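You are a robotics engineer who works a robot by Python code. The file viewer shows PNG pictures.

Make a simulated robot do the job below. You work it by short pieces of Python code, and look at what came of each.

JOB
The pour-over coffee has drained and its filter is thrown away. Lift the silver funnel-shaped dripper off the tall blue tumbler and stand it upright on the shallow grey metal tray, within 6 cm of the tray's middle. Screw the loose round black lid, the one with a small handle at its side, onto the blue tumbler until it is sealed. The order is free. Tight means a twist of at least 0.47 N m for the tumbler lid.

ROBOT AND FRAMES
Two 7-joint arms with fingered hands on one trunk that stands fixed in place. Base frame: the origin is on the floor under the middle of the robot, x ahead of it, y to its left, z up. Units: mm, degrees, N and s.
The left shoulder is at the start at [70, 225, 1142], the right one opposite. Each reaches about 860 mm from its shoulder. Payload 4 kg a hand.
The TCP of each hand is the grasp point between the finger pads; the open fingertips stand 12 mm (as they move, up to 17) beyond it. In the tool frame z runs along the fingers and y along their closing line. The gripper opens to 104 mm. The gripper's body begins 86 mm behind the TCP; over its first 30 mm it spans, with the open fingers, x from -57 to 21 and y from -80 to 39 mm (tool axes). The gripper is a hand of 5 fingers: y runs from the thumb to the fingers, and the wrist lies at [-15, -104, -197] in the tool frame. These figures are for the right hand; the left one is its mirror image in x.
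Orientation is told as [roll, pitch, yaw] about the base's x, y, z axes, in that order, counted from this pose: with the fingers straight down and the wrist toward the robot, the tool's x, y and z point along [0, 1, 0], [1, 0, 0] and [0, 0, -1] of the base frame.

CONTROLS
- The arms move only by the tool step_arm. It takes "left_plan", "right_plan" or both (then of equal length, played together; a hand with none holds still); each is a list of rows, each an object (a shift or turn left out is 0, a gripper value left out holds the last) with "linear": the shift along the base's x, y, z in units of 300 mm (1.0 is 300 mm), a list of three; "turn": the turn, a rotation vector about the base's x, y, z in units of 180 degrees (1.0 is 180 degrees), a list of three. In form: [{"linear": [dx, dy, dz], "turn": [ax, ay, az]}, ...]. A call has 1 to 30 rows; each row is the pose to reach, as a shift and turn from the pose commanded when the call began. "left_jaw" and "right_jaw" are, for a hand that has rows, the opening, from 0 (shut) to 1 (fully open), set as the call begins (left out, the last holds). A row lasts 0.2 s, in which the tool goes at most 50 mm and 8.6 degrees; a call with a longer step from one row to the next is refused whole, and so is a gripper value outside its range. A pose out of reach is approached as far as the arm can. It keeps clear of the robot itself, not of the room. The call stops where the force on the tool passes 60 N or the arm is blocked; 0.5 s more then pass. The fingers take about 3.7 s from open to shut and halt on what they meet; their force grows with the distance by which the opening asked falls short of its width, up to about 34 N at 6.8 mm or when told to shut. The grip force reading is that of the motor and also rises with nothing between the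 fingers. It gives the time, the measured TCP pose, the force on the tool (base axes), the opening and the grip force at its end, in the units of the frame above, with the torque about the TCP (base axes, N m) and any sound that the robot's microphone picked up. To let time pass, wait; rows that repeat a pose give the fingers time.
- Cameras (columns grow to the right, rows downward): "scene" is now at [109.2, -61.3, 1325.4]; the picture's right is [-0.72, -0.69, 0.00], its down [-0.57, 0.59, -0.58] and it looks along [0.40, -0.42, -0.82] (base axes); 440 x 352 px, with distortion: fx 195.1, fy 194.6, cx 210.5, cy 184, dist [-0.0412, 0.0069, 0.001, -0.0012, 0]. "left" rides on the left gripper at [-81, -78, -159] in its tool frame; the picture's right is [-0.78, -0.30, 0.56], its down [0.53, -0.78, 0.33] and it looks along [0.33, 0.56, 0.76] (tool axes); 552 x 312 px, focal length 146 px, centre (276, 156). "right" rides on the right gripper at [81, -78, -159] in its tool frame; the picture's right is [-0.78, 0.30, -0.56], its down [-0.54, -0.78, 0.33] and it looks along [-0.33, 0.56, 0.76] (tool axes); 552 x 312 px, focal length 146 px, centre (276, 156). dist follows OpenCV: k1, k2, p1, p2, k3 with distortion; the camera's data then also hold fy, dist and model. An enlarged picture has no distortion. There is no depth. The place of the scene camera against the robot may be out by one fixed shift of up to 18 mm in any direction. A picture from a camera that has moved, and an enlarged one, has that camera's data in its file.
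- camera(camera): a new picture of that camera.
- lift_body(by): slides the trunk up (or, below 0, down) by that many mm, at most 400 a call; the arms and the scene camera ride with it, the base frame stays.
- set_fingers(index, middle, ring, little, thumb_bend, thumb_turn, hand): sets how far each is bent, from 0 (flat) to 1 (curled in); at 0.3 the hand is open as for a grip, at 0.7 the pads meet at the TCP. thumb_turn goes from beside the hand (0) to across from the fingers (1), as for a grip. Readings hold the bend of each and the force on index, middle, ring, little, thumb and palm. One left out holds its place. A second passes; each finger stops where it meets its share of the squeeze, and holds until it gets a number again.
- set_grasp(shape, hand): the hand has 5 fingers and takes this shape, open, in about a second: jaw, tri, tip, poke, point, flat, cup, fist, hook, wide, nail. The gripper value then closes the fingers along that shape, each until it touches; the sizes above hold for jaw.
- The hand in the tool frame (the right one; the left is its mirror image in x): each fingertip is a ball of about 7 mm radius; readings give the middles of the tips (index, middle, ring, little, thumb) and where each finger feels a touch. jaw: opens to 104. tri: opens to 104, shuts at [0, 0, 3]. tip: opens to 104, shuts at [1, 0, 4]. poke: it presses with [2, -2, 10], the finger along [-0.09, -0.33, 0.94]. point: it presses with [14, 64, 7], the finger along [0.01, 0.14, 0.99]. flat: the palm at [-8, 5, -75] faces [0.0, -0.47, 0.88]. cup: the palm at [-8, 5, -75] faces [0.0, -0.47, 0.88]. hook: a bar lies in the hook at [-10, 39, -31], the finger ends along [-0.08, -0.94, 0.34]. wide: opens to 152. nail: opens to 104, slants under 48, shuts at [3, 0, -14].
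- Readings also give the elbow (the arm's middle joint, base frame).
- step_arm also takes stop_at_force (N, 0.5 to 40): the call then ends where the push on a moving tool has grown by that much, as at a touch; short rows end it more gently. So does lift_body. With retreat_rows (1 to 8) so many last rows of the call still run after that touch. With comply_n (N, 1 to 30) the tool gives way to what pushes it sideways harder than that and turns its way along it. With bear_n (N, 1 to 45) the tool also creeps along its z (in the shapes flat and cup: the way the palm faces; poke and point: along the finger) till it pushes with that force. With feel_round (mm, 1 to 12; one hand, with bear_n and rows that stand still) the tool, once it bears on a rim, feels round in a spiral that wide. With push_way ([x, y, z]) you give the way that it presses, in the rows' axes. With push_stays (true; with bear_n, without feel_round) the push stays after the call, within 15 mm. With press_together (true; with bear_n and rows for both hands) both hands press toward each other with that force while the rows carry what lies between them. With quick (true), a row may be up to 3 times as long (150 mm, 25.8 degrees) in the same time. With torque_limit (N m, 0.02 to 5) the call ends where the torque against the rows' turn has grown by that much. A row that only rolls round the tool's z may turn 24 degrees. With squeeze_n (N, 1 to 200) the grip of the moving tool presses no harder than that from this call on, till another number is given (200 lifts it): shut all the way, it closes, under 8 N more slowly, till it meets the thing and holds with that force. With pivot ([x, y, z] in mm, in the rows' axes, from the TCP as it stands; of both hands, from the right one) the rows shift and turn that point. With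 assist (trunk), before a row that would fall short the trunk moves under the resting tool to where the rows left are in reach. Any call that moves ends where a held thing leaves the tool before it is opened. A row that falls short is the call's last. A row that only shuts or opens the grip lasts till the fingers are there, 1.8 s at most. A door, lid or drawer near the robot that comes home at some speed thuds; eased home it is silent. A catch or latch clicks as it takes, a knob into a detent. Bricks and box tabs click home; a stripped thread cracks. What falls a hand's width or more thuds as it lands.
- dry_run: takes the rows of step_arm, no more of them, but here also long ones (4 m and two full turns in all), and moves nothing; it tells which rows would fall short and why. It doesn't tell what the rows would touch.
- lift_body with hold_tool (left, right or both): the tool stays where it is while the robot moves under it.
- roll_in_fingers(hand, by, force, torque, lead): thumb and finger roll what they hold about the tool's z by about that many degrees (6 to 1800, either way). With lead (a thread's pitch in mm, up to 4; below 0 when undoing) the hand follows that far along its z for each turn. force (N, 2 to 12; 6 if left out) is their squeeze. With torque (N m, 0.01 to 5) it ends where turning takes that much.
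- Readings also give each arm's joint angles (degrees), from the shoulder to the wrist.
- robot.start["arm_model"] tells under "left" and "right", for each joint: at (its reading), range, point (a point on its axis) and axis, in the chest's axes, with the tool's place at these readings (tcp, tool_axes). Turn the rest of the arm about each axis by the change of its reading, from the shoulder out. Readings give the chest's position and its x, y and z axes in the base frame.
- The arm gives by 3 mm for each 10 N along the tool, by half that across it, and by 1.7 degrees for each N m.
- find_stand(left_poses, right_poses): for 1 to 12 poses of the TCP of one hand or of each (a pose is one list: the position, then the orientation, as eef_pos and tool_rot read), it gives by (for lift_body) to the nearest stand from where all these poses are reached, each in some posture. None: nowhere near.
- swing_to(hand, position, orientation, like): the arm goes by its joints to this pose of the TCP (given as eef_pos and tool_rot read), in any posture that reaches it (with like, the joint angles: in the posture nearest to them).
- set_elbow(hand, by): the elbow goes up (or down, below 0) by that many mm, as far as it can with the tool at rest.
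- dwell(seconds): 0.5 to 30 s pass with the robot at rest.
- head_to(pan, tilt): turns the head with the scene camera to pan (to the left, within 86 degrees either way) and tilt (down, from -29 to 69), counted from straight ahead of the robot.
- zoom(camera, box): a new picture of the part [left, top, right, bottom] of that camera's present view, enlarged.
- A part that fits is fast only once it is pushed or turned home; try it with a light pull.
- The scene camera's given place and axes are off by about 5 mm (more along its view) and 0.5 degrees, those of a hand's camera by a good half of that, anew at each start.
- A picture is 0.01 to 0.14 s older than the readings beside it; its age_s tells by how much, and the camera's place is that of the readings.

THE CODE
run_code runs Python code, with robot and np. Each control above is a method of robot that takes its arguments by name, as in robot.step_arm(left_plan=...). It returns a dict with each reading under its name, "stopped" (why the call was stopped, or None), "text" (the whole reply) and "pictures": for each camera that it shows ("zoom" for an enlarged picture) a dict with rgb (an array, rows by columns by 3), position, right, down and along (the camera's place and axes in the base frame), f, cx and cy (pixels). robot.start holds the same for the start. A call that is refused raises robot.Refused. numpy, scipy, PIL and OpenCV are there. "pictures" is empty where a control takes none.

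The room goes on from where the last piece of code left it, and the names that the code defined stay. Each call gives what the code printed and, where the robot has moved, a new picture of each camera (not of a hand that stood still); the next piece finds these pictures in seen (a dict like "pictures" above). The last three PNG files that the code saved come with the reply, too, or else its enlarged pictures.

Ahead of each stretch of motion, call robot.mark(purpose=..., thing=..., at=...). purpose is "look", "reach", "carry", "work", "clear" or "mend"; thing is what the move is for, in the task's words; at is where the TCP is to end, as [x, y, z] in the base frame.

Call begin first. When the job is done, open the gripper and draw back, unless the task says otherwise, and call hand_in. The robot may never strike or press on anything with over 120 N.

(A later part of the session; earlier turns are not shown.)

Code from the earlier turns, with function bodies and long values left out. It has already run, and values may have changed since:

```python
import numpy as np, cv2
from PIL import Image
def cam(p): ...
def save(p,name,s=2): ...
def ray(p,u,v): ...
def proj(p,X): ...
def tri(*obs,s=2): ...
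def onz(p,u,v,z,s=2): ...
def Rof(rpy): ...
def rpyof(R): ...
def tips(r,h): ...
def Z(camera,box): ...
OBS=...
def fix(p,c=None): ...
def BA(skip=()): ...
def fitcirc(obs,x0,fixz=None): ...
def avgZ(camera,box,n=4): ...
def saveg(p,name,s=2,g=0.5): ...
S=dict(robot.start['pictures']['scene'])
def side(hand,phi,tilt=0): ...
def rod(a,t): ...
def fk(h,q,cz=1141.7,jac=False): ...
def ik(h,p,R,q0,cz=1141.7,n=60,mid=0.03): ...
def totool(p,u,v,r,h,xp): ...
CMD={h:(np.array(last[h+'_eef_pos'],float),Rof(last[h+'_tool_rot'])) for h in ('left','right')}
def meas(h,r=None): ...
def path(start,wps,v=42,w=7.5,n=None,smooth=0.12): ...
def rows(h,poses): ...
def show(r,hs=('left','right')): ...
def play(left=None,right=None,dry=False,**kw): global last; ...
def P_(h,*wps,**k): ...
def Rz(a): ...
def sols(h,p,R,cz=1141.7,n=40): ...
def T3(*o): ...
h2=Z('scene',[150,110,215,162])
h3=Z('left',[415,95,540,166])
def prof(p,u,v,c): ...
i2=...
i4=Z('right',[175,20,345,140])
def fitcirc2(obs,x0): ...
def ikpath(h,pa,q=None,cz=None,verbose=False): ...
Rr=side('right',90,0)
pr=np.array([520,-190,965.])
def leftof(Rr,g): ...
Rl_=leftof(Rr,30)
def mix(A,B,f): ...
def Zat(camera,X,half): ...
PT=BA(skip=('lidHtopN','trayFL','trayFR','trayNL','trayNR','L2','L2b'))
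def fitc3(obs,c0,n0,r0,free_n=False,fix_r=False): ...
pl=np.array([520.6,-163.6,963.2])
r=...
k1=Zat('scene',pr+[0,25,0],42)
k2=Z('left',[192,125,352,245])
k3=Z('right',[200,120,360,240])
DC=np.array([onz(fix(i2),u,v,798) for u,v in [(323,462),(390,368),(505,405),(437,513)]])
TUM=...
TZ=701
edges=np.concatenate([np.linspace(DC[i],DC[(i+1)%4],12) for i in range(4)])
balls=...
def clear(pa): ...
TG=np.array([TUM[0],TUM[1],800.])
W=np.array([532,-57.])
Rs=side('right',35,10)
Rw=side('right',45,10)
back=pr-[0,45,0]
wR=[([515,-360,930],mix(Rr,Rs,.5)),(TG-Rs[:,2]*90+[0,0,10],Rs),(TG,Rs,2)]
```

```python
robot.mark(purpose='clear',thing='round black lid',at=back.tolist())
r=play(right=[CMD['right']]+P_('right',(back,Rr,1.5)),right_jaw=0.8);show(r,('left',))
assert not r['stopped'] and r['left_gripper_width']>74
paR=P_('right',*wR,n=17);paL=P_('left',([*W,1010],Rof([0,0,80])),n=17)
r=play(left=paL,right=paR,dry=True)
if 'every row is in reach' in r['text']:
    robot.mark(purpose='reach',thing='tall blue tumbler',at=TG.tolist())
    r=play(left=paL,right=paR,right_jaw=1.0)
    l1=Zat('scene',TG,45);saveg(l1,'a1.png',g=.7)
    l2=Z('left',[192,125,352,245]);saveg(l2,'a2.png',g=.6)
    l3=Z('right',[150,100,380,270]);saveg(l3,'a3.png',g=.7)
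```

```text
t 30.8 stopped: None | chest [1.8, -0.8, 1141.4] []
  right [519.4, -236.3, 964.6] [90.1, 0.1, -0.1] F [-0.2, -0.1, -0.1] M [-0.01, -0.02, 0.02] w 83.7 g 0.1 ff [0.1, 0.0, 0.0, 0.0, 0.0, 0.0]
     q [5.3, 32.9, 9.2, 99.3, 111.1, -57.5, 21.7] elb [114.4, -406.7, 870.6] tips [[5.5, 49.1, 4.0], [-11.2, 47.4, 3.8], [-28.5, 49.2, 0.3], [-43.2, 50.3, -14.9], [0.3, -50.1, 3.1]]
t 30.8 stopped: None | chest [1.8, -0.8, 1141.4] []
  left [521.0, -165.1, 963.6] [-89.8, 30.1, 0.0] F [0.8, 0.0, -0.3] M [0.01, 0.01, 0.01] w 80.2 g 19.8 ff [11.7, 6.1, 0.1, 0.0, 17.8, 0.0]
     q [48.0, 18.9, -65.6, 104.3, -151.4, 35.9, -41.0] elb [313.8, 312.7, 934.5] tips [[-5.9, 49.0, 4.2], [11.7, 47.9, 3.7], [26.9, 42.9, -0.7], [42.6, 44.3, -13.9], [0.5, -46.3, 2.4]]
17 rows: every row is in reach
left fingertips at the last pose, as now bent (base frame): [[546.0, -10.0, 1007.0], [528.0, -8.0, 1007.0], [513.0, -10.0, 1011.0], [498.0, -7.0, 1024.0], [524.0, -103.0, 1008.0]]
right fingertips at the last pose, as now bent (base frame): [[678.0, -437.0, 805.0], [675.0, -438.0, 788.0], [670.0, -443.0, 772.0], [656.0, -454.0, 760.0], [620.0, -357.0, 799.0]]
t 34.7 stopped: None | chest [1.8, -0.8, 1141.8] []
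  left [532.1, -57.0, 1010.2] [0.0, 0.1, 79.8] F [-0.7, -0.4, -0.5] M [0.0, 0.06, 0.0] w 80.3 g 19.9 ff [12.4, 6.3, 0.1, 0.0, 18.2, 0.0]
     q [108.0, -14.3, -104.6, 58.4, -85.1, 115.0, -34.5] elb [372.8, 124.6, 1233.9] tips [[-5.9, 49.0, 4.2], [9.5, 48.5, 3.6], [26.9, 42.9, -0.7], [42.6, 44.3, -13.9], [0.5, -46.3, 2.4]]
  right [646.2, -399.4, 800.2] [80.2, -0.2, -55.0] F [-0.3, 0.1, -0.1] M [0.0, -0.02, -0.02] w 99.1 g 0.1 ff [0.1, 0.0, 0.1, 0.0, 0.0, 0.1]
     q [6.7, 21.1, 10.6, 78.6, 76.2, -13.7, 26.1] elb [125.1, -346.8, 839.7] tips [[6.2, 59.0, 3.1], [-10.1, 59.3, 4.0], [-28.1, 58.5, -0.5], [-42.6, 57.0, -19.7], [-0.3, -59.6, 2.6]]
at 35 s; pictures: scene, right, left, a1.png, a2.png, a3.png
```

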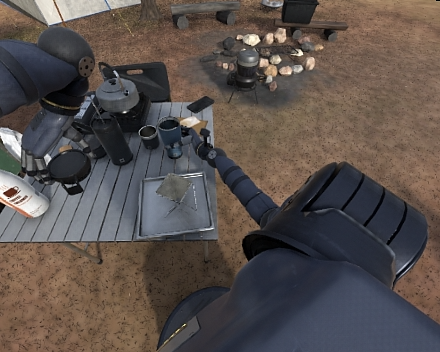

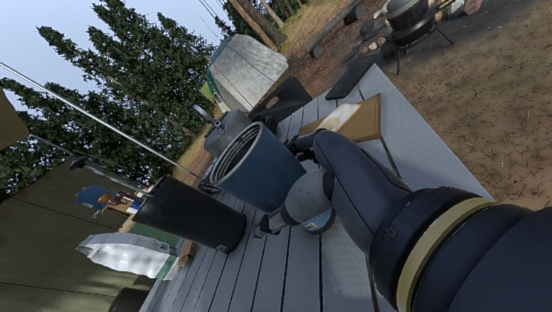

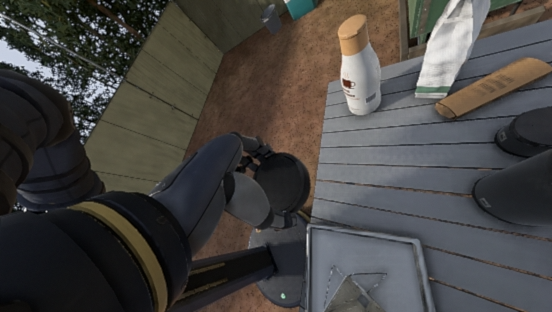

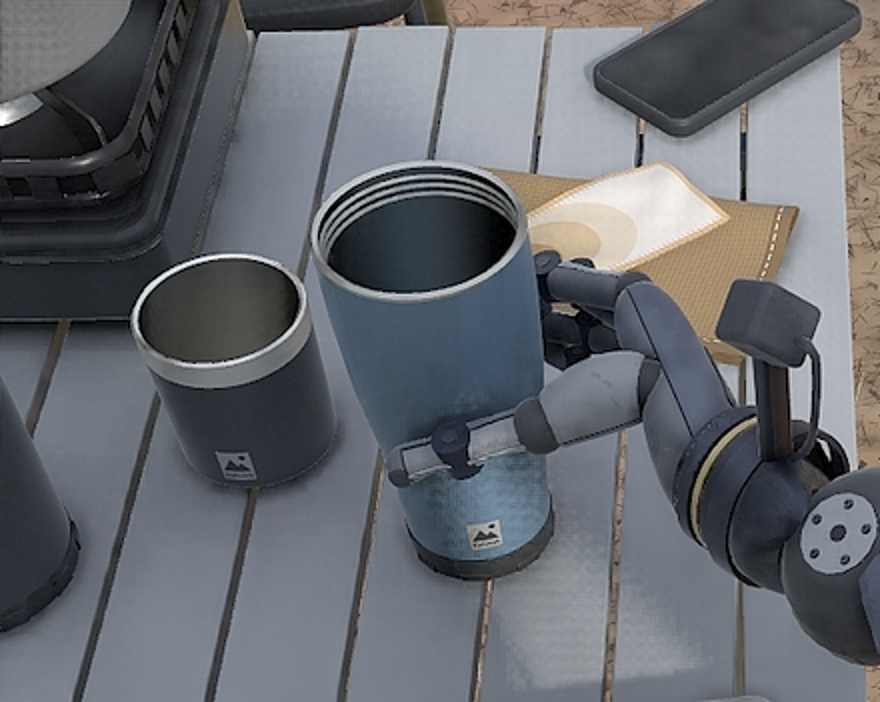

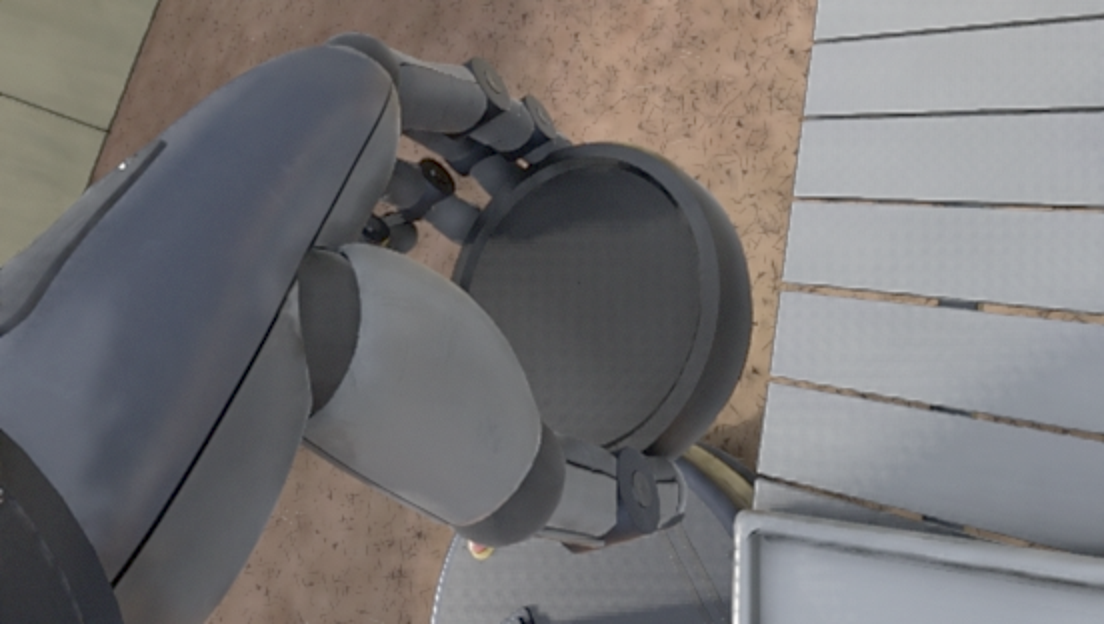

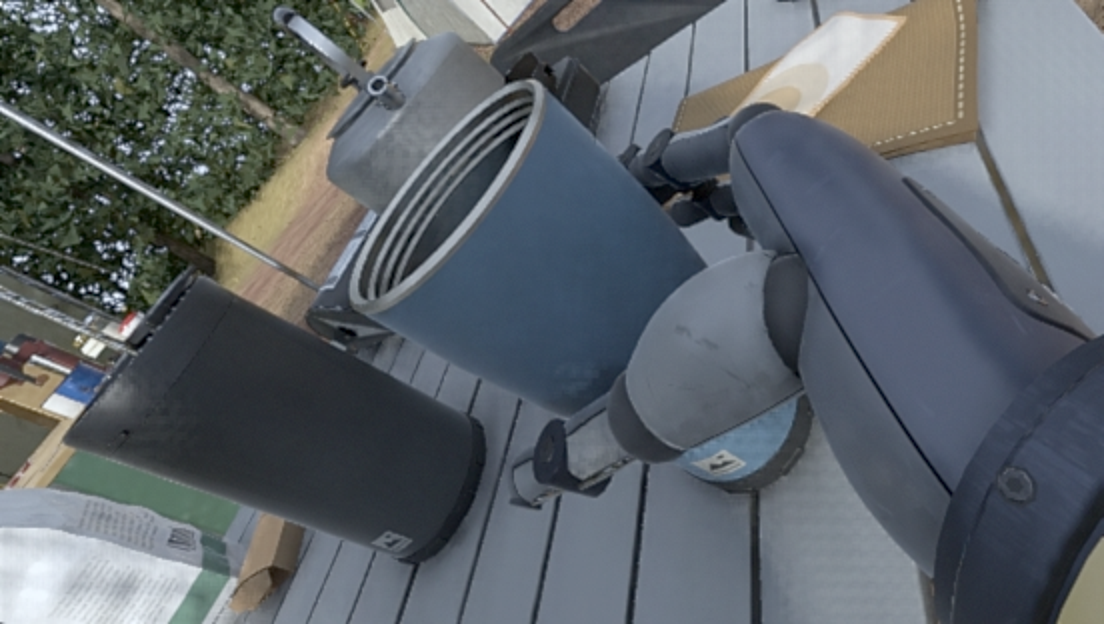

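```python
print(proj(fix(l3),PT['logo'])*2,(719,463))
c,n,r_=fitc3([(l1,[(310,232),(345,184),(425,160),(500,180),(528,225),(490,278),(410,301),(335,280)]),(l3,[(354,290),(375,230),(430,158),(490,100),(530,81),(541,105),(515,170),(460,240),(400,293),(365,311)])],[647,-400,869],[0,0,1],42)
pm,Rm=meas('right');print(c-pm)
if np.linalg.norm((c-pm)[:2])<4:
    robot.mark(purpose='reach',thing='tall blue tumbler',at=TG.tolist())
    r=play(right=[CMD['right']]*2,right_jaw=0.55,squeeze_n=32);print(r.get('right_touch'))
    l1b=Zat('scene',TG,45);saveg(l1b,'a1.png',g=.7)
    l3b=Z('right',[150,100,380,270]);saveg(l3b,'a3.png',g=.7)
```

```text
[[716.038 465.135]] (719, 463)
[ 648.8 -401.3  865.5] [0. 0. 1.] 42.7 rms 0.52
[ 2.633 -1.936 65.314]
t 36.0 stopped: None | chest [1.7, -0.8, 1141.8] []
  right [646.1, -399.3, 799.9] [80.2, -0.1, -54.8] F [0.0, 1.3, -0.3] M [0.04, -0.02, 0.0] w 68.0 g 31.4 ff [17.4, 8.0, 4.8, 0.0, 31.2, 0.0]
     q [6.7, 21.1, 10.6, 78.6, 76.3, -13.7, 26.0] elb [125.1, -346.8, 839.7] tips [[6.7, 47.3, 4.8], [-10.3, 45.5, 3.2], [-27.9, 44.4, 0.1], [-43.1, 44.3, -14.0], [0.6, -41.7, 3.2]]
[[6.2, 43.1, 4.1], [-9.8, 41.1, 4.0], [-27.3, 39.1, -0.2], None, [2.9, -37.3, 3.4]]
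at 36 s; pictures: scene, right, a1.png, a3.png
```

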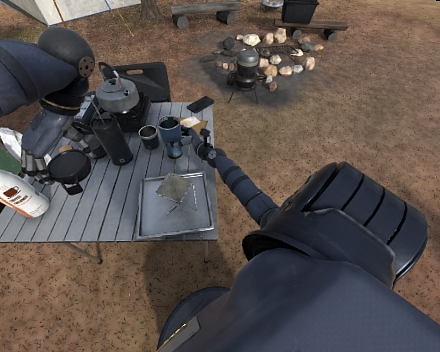

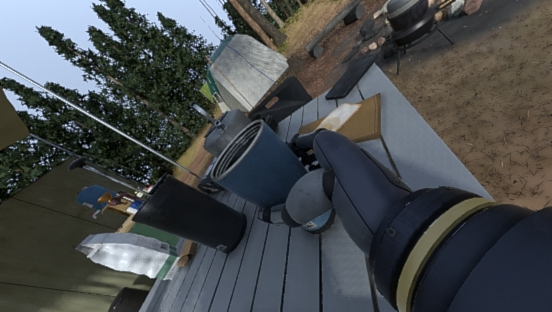

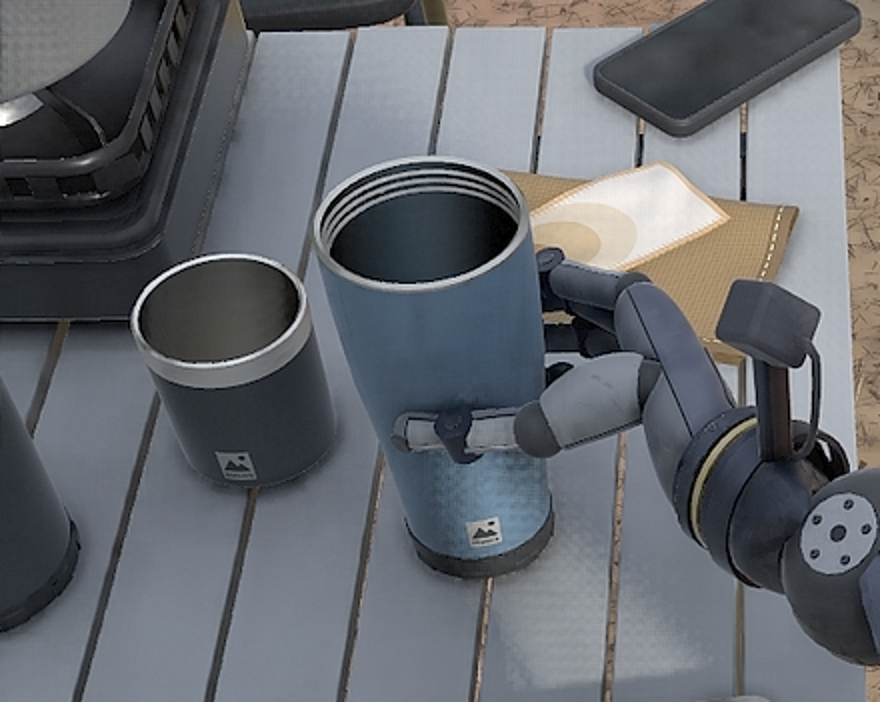

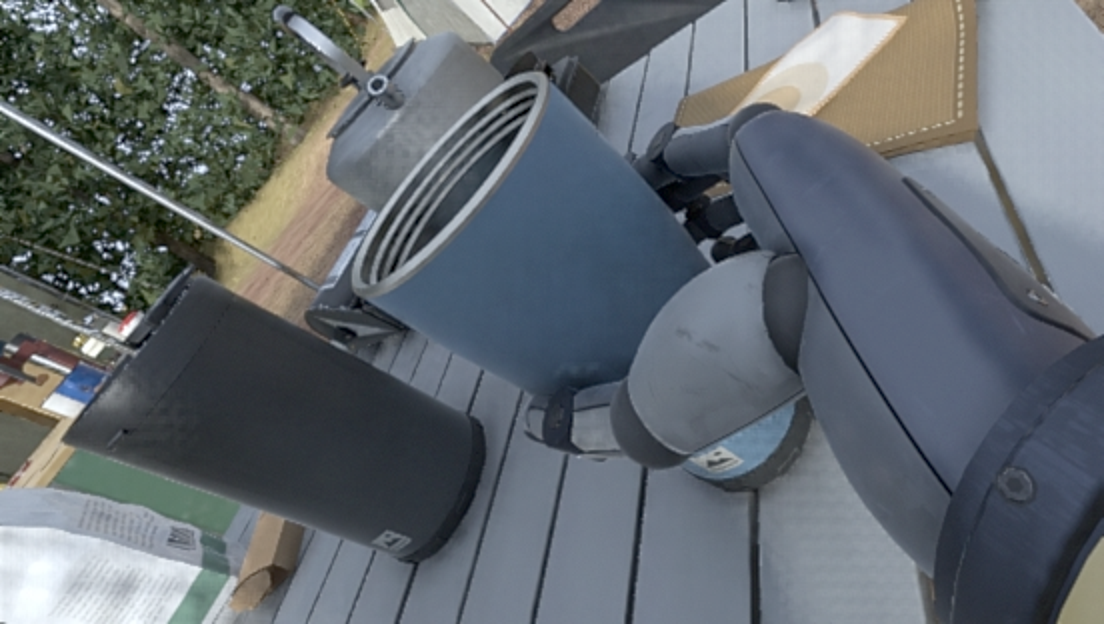

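```python
pa=P_('right',(TG+[0,0,20],Rs,4),(TG+[-5,20,68],Rs,2),([*(W+[8,-25]),868],Rw,1.5),([*W,812],Rw,2.6))
print(len(pa),clear(pa))
r=play(right=pa,dry=True)
if 'every row is in reach' in r['text'] and clear(pa)>15:
    robot.mark(purpose='carry',thing='tall blue tumbler (to where both hands reach)',at=[*W,800])
    r=play(right=pa);print(r.get('right_touch'))
    m1=Zat('scene',[*W,815],50);saveg(m1,'a1.png',g=.7)
    m2=Zat('left',[*W,850],60);saveg(m2,'a2.png',g=.7)
    m3=Z('right',[150,100,380,270]);saveg(m3,'a3.png',g=.7)
```

```text
22 29
22 rows: every row is in reach
right fingertips at the last pose, as now bent (base frame): [[568.0, -87.0, 817.0], [565.0, -88.0, 800.0], [559.0, -92.0, 784.0], [548.0, -102.0, 771.0], [504.0, -26.0, 812.0]]
t 41.4 stopped: None | chest [2.2, -0.7, 1141.8] []
  right [531.3, -56.5, 811.6] [79.9, 0.0, -44.9] F [1.1, 0.1, -5.4] M [0.01, 0.0, -0.01] w 63.9 g 31.9 ff [17.7, 8.7, 5.6, 0.0, 31.8, 0.0]
     q [-12.8, -4.9, -14.6, 107.6, -26.2, -15.0, 102.3] elb [16.5, -195.2, 814.4] tips [[5.8, 45.5, 3.9], [-10.3, 45.5, 3.2], [-27.9, 44.4, 0.1], [-43.1, 44.3, -14.0], [-1.0, -41.1, 2.9]]
[[6.1, 42.9, 4.0], [-11.2, 41.7, 3.7], [-27.7, 40.4, 0.0], None, [-0.1, -36.8, 1.8]]
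at 41 s; pictures: scene, right, a1.png, a2.png, a3.png
```

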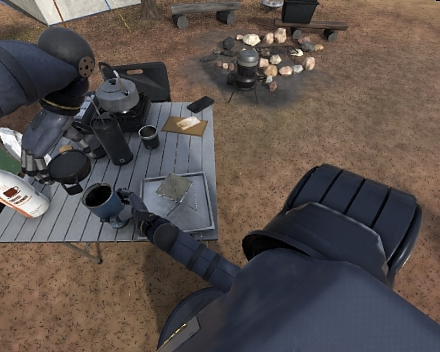

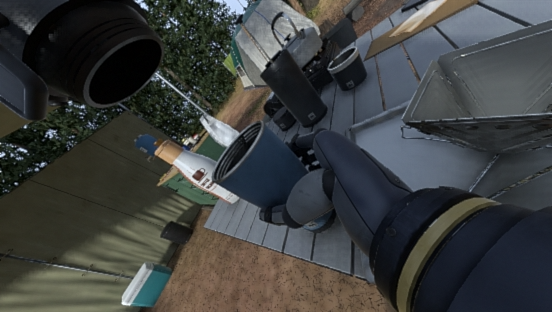

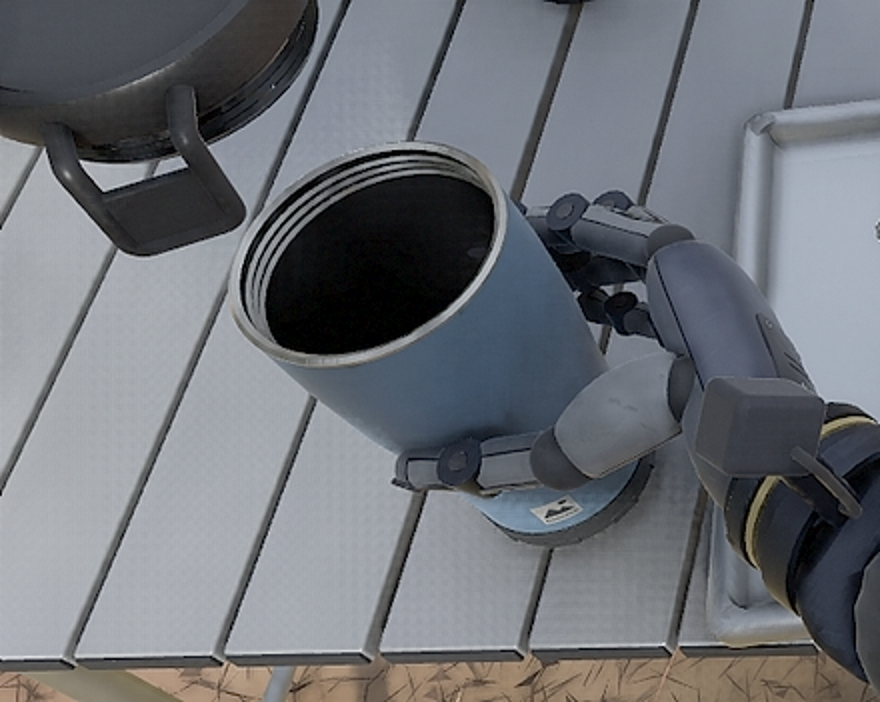

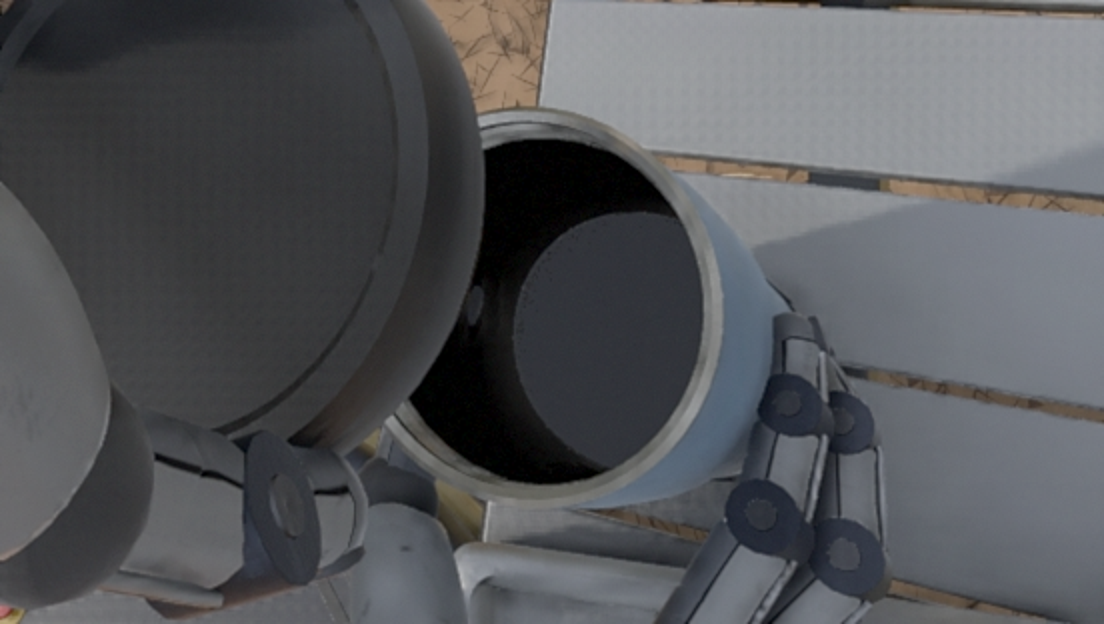

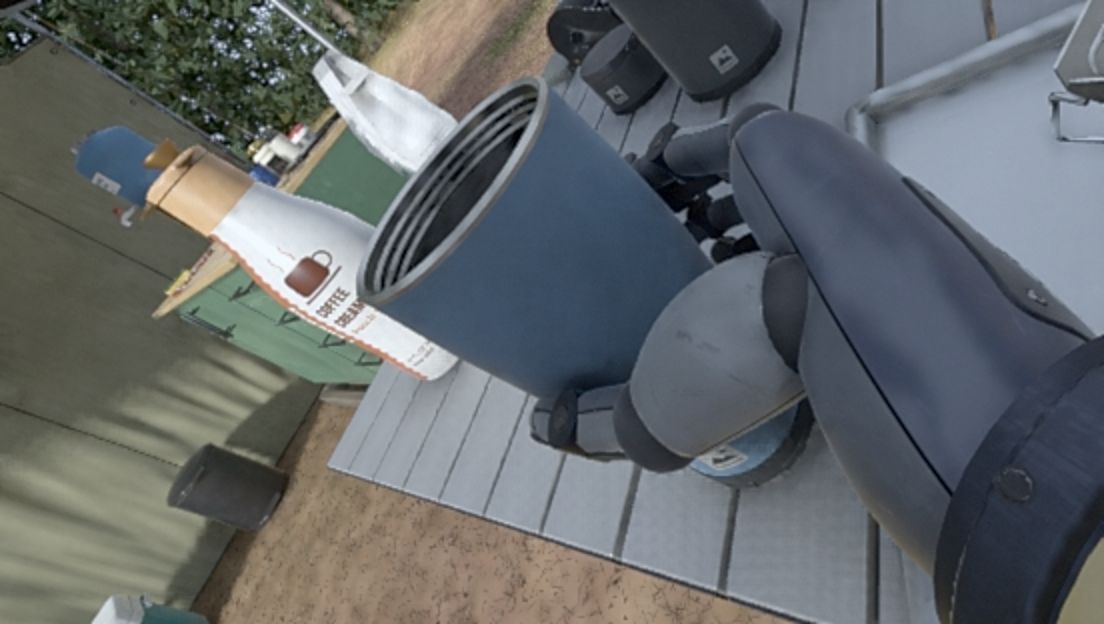

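```python
ob=[(m1,[(229,297),(255,222),(320,165),(400,141),(470,157),(505,210),(485,280),(410,340),(315,366),(250,340)]),(m2,[(530,108),(600,124),(670,177),(712,250),(721,330),(690,420),(620,487),(540,506),(450,482),(395,430)]),(m3,[(358,283),(380,224),(435,153),(495,96),(535,77),(546,100),(520,165),(465,235),(405,288),(371,305)])]
c,n,r_=fitc3(ob,[532,-57,879],[0,0,1],42);fitc3(ob,[532,-57,879],[0,0,1],42,True)
lg=T3((m1,556,511),(m3,721,457));print(lg, lg[0]-c, Rz(10)@(PT['logo']-np.array([647.5,-400.5,867.5])))
robot.mark(purpose='carry',thing='tall blue tumbler (to where both hands reach)',at=[*W,800])
p,R=CMD['right']
r=play(right=[(p-[0,0,2*i],R) for i in range(1,9)],stop_at_force=6)
m1=Zat('scene',[*W,850],36);saveg(m1,'a1.png',g=.7)
m2=Z('right',[20,0,300,200]);saveg(m2,'a2.png',g=.5)
m3=Zat('scene',[*W,1000],38);saveg(m3,'a3.png',g=.6)
```

```text
[534.3 -58.2 878.6] [0. 0. 1.] 41.7 rms 0.87
[534.3 -58.3 878.7] [-0.016  0.002  1.   ] 41.5 rms 0.82
(array([504.3, -47.3, 738.5]), [array([ 1. , -0.2,  0.6]), array([-1. ,  0.2, -0.6])]) [ -29.971   10.932 -140.138] [ -32.78   11.99 -137.  ]
t 43.9 stopped: stopped in row 8 (right hand): the force on the tool changed by as much as was asked; the commanded pose now lies on the row's line, as far along as the tool got | chest [1.8, -0.7, 1141.2] []
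  right [531.0, -57.7, 798.8] [80.0, -0.4, -44.9] F [0.2, -0.3, -0.6] M [-0.03, -0.06, 0.01] w 63.9 g 31.4 ff [18.2, 8.4, 4.5, 0.0, 31.0, 0.1]
     q [-12.1, -1.4, -17.2, 105.5, -40.4, -14.7, 119.4] elb [21.2, -210.9, 815.7] tips [[6.9, 47.0, 3.8], [-10.3, 45.5, 3.2], [-27.9, 44.4, 0.1], [-43.1, 44.3, -14.0], [1.3, -41.2, 3.0]]
at 44 s; pictures: scene, right, a1.png, a2.png, a3.png
```

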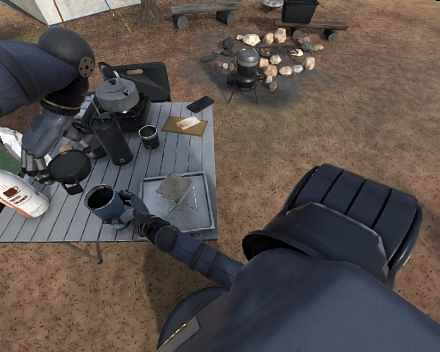

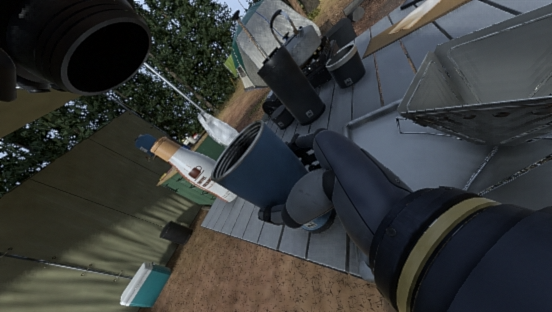

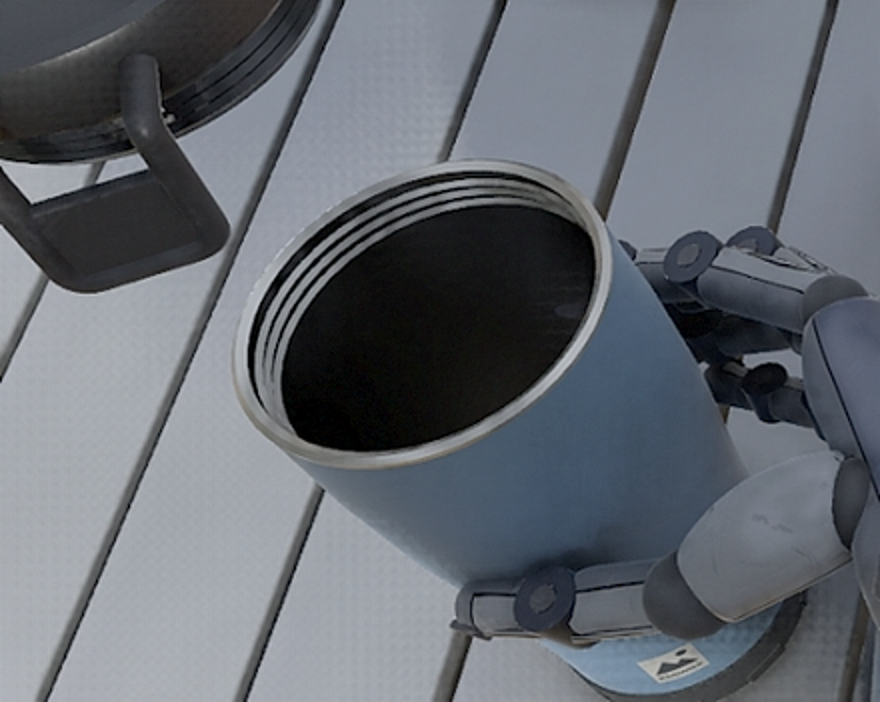

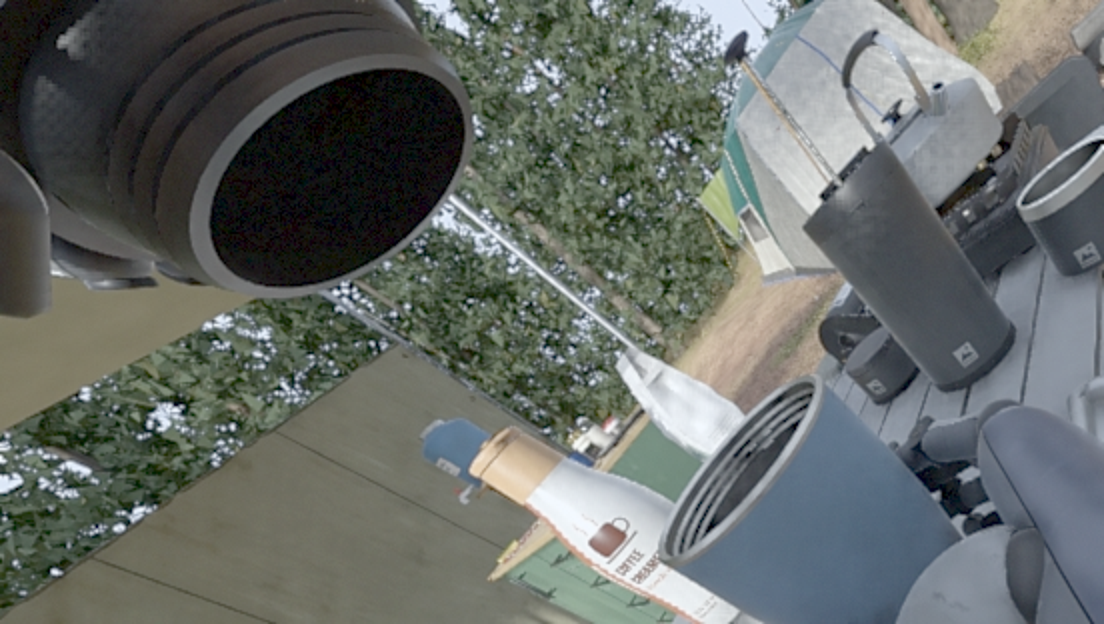

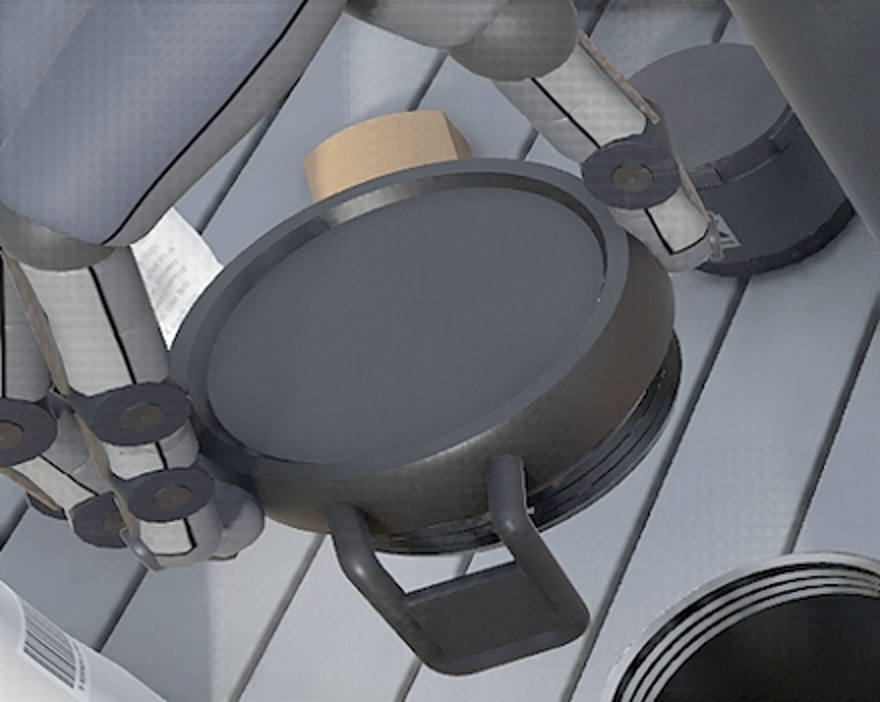

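```python
print('rim');obr=[(m1,[(232,372),(262,280),(350,195),(460,158),(560,175),(611,250),(585,345),(490,432),(360,469),(262,432)]),(m2,[(660,548),(680,495),(725,437),(775,392),(812,375),(822,398),(800,452),(755,508),(705,552),(673,567)])]
c,n,r_=fitc3(obr,[534,-58,866],[0,0,1],42);fitc3(obr,[534,-58,866],[0,0,1],42,True)
print('plug end');obp=[(m2,[(190,218),(215,150),(270,95),(340,60),(400,53),(450,70),(473,125),(450,195),(390,255),(320,291),(260,297),(207,270)]),(m3,[(681,370),(655,440),(590,505),(480,547),(400,556)])]
cp,n,r_=fitc3(obp,[532,-56,980],[0,0,1],35.5);fitc3(obp,[532,-56,980],[0,0,1],35.5,True)
print('top');obt=[(m3,[(170,365),(215,277),(310,205),(400,170),(490,157),(570,173),(628,255),(600,335),(520,412),(420,465),(320,483),(240,470)]),(l2,[(455,275),(490,200),(550,153),(605,143),(680,180),(718,260),(712,340),(680,410),(650,445)])]
ct,n,r_=fitc3(obt,[532,-56,1015],[0,0,1],41.5);fitc3(obt,[532,-56,1015],[0,0,1],41.5,True)
print(meas('left')[0], 'handle',onz(fix(m3),345,512,1008),onz(fix(m3),506,463,1008))
```

```text
rim
[533.8 -59.8 866.3] [0. 0. 1.] 42.8 rms 0.73
[533.5 -59.8 866.6] [-0.028 -0.007  1.   ] 42.2 rms 0.53
plug end
[532.7 -56.3 981.2] [0. 0. 1.] 35.8 rms 0.4
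[532.8 -56.3 981.3] [-0.003  0.006  1.   ] 35.8 rms 0.35
top
[ 530.4  -54.9 1016.1] [0. 0. 1.] 41.6 rms 1.06
[ 530.6  -54.9 1016. ] [-0.013  0.017  1.   ] 41.5 rms 0.98
[ 532.5  -57.3 1010.5] handle [ 498.4  -26.9 1008. ] [ 488.2  -52.9 1008. ]
at 44 s; pictures: none, as the robot has not moved
```

```python
C=np.array([533.8,-60.5]);Y0=96
pa=P_('left',([*C,935],Rof([0,0,Y0]),1.5),([*C,903],Rof([0,0,Y0]),3))
r=play(left=pa+[(np.array([*C,876]),Rof([0,0,Y0]))],dry=True)
if 'every row is in reach' in r['text']:
    robot.mark(purpose='carry',thing='round black lid',at=[*C,888])
    r=play(left=pa);show(r,('right',))
    n1=Zat('scene',[*C,875],36);saveg(n1,'a1.png',g=.6)
    n2=Z('right',[160,95,300,205]);saveg(n2,'a2.png',g=.5)
    n3=Z('left',[220,135,380,245]);saveg(n3,'a3.png',g=.6)
```

```text
9 rows: every row is in reach
left fingertips at the last pose, as now bent (base frame): [[535.0, -12.0, 872.0], [518.0, -14.0, 872.0], [502.0, -21.0, 876.0], [487.0, -21.0, 889.0], [538.0, -107.0, 874.0]]
t 45.9 stopped: None | chest [1.8, -0.7, 1141.2] []
  left [533.8, -61.1, 903.3] [-0.1, 0.3, 95.7] F [-0.1, -0.1, -0.7] M [-0.03, 0.01, 0.01] w 78.7 g 20.0 ff [11.8, 5.9, 0.1, 0.0, 17.7, 0.0]
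     q [93.1, -18.8, -106.1, 46.8, -89.3, 113.9, -22.0] elb [377.5, 100.0, 1153.5] tips [[-5.9, 49.0, 4.2], [11.0, 48.8, 4.4], [26.9, 42.9, -0.7], [42.6, 44.3, -13.9], [0.5, -46.3, 2.4]]
t 45.9 stopped: None | chest [1.8, -0.7, 1141.2] []
  right [531.1, -57.6, 799.1] [80.1, -0.3, -44.9] F [-1.1, 0.8, -1.3] M [0.02, 0.02, 0.0] w 63.9 g 31.7 ff [17.7, 8.3, 4.8, 0.0, 31.3, 0.0]
     q [-12.1, -1.3, -17.2, 105.6, -40.2, -14.8, 119.4] elb [20.7, -209.4, 813.6] tips [[6.3, 45.8, 4.5], [-12.4, 45.7, 4.0], [-27.9, 44.4, 0.1], [-43.1, 44.3, -14.0], [0.2, -41.2, 2.7]]
at 46 s; pictures: scene, left, a1.png, a2.png, a3.png
```

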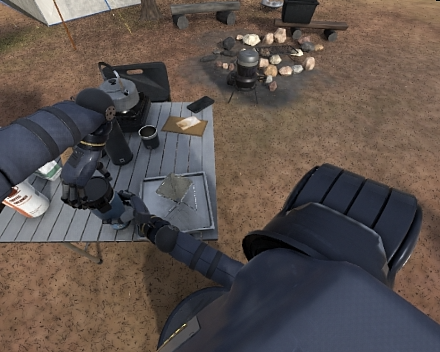

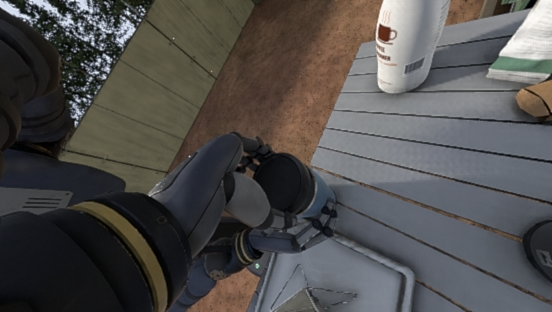

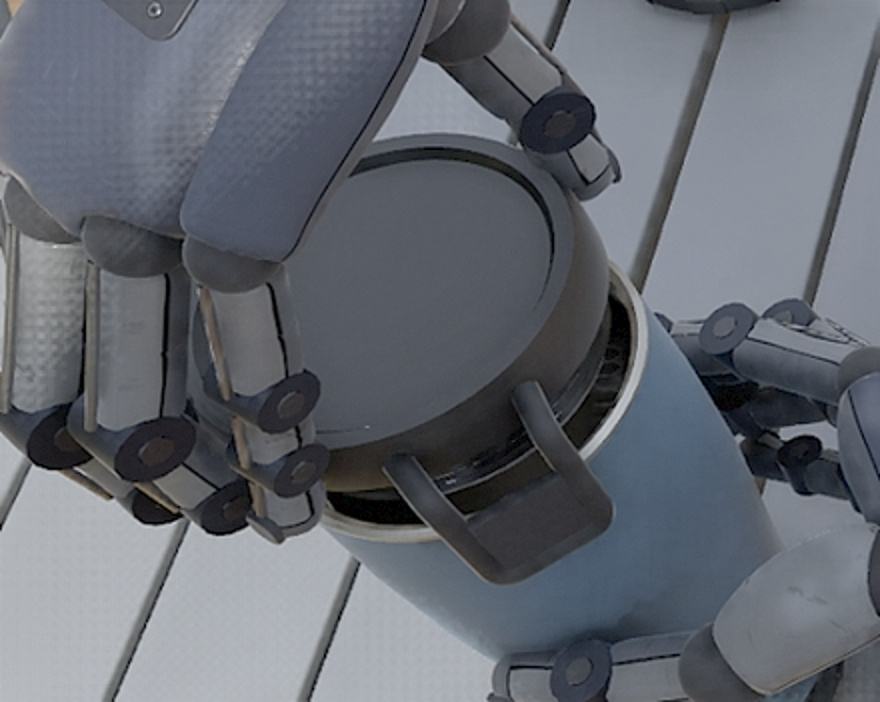

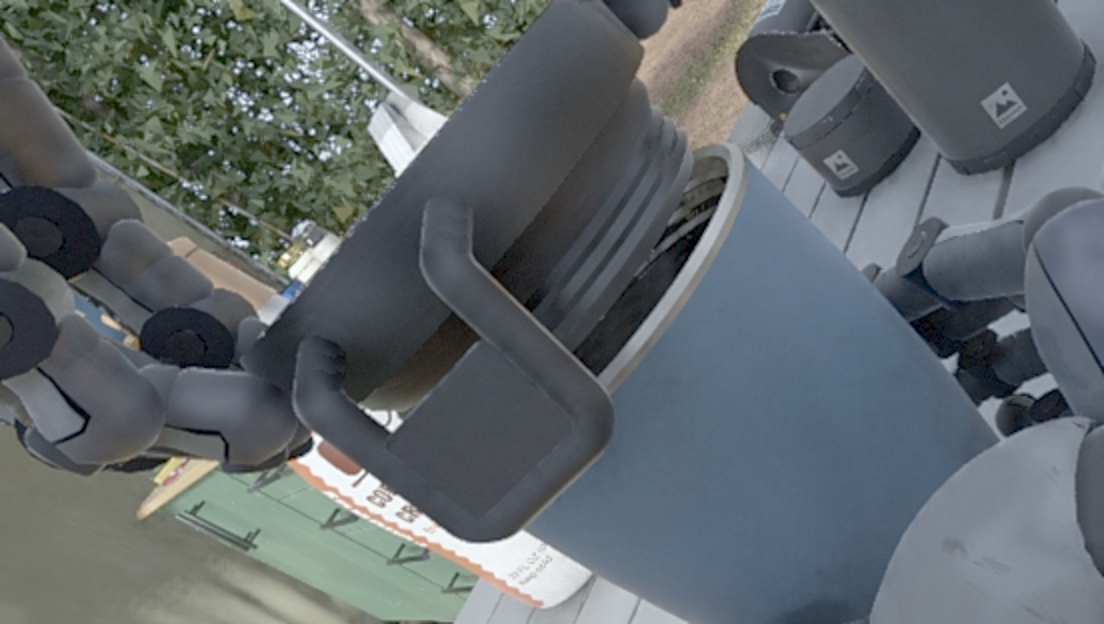

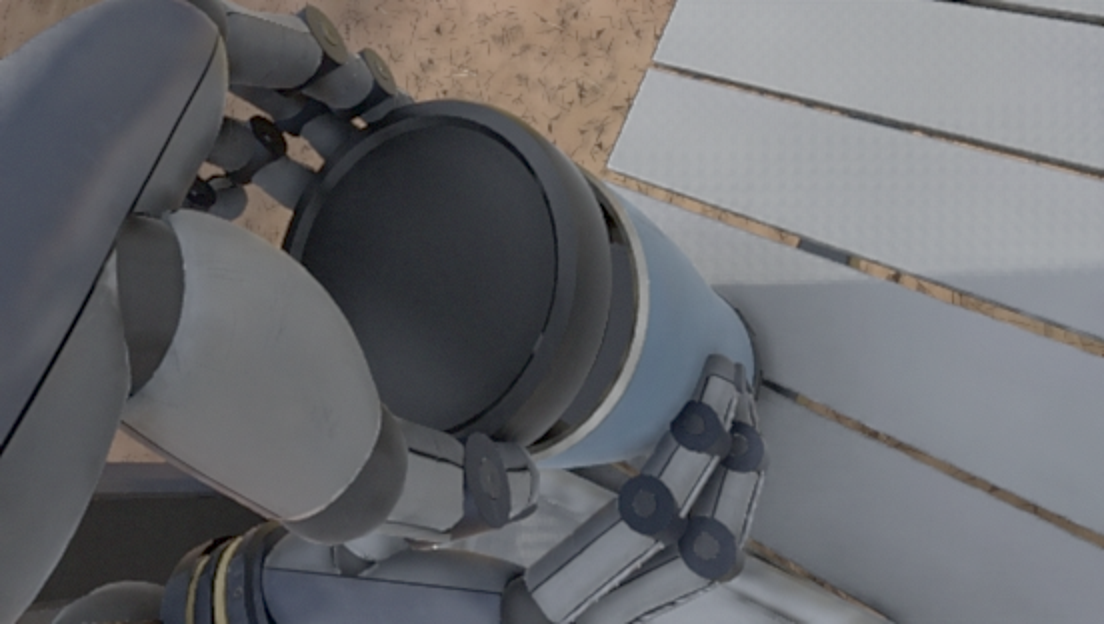

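```python
from PIL import ImageDraw
def overlay(p,circs,name,g=.55):
    im=Image.fromarray((255*(np.asarray(p['rgb'],float)/255)**g).astype('uint8'));im=im.resize((im.width*2,im.height*2),Image.BICUBIC);d=ImageDraw.Draw(im)
    th=np.linspace(0,2*np.pi,90)
    for (x,y,z,r_),col in circs:
        for u,v in proj(fix(p),np.c_[x+r_*np.cos(th),y+r_*np.sin(th),z+0*th])*2: d.ellipse([u-1,v-1,u+1,v+1],fill=col)
    im.save(name)
cc=(533.8,-59.6)
cs=[((*cc,866.4,42.3),'red'),((*cc,874,35.8),'lime'),((*cc,892.5,42.5),'yellow'),((*cc,908.6,41.6),'cyan')]
overlay(n1,cs,'a1.png');overlay(n2,cs,'a2.png');overlay(n3,cs,'a3.png')
```

```text
at 46 s; pictures: a1.png, a2.png, a3.png
```

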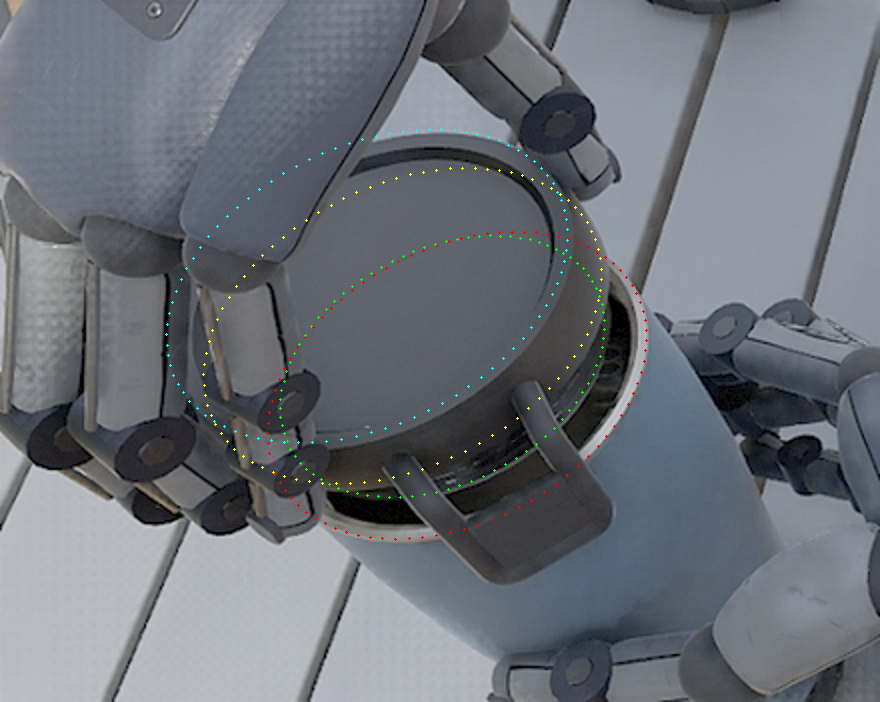

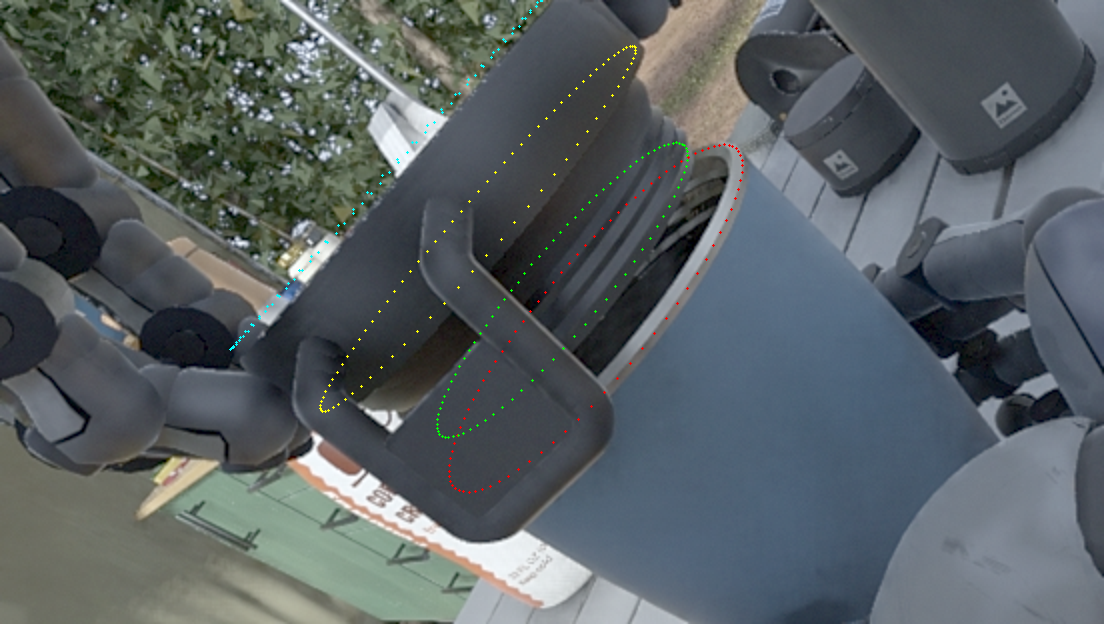

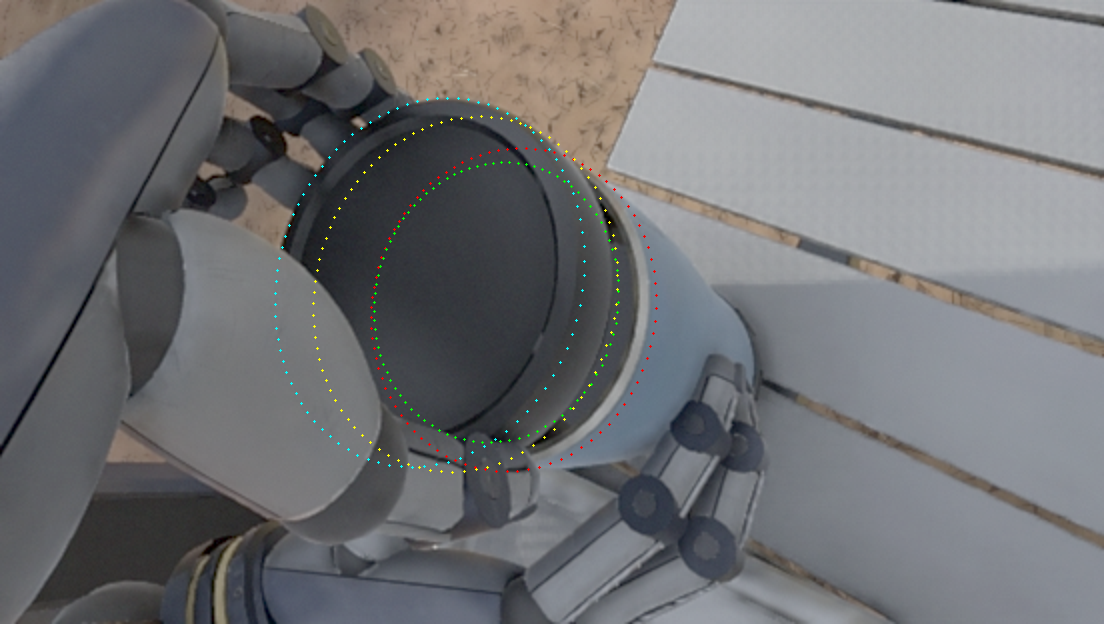

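```python
p,R=CMD['left'];p=p+[0,0.5,0]
robot.mark(purpose='carry',thing='round black lid',at=[*C,883])
r=play(left=[(p-[0,0,d],R) for d in (3,6,8,10,12,14,16,18,20,22,24,26,28)],stop_at_force=4);show(r,('right',))
def look():
    global n1,n2,n3
    n1=Zat('scene',[*C,850],40);saveg(n1,'a1.png',g=.6)
    n2=Z('right',[160,95,340,240]);saveg(n2,'a2.png',g=.5)
    n3=Z('left',[220,135,380,245]);saveg(n3,'a3.png',g=.6)
look()
```

```text
t 49.0 stopped: stopped in row 13 (left hand): the force on the tool changed by as much as was asked; the commanded pose now lies on the row's line, as far along as the tool got | chest [1.7, -0.8, 1141.2] []
  left [533.4, -61.4, 881.0] [-0.2, 0.0, 95.7] F [-0.8, 0.0, 2.1] M [0.05, 0.0, -0.01] w 78.4 g 20.0 ff [11.8, 5.8, 0.1, 0.0, 17.4, 0.0]
     q [89.1, -19.0, -104.1, 45.5, -94.3, 114.1, -22.1] elb [375.3, 99.6, 1129.9] tips [[-5.9, 49.0, 4.2], [11.5, 49.0, 4.1], [26.9, 42.9, -0.7], [42.6, 44.3, -13.9], [0.5, -46.3, 2.4]]
t 49.0 stopped: stopped in row 13 (left hand): the force on the tool changed by as much as was asked; the commanded pose now lies on the row's line, as far along as the tool got | chest [1.7, -0.8, 1141.2] []
  right [530.5, -56.5, 799.8] [80.1, -0.2, -44.9] F [0.1, -0.6, -2.8] M [0.07, 0.03, 0.04] w 63.9 g 31.3 ff [17.3, 8.8, 5.6, 0.0, 31.3, 0.1]
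     q [-12.0, -1.0, -17.4, 105.7, -40.2, -15.1, 119.7] elb [20.7, -213.1, 815.6] tips [[6.3, 45.8, 4.5], [-12.4, 45.7, 4.0], [-27.9, 44.4, 0.1], [-43.1, 44.3, -14.0], [-1.3, -41.6, 3.1]]
at 49 s; pictures: scene, left, a1.png, a2.png, a3.png
```

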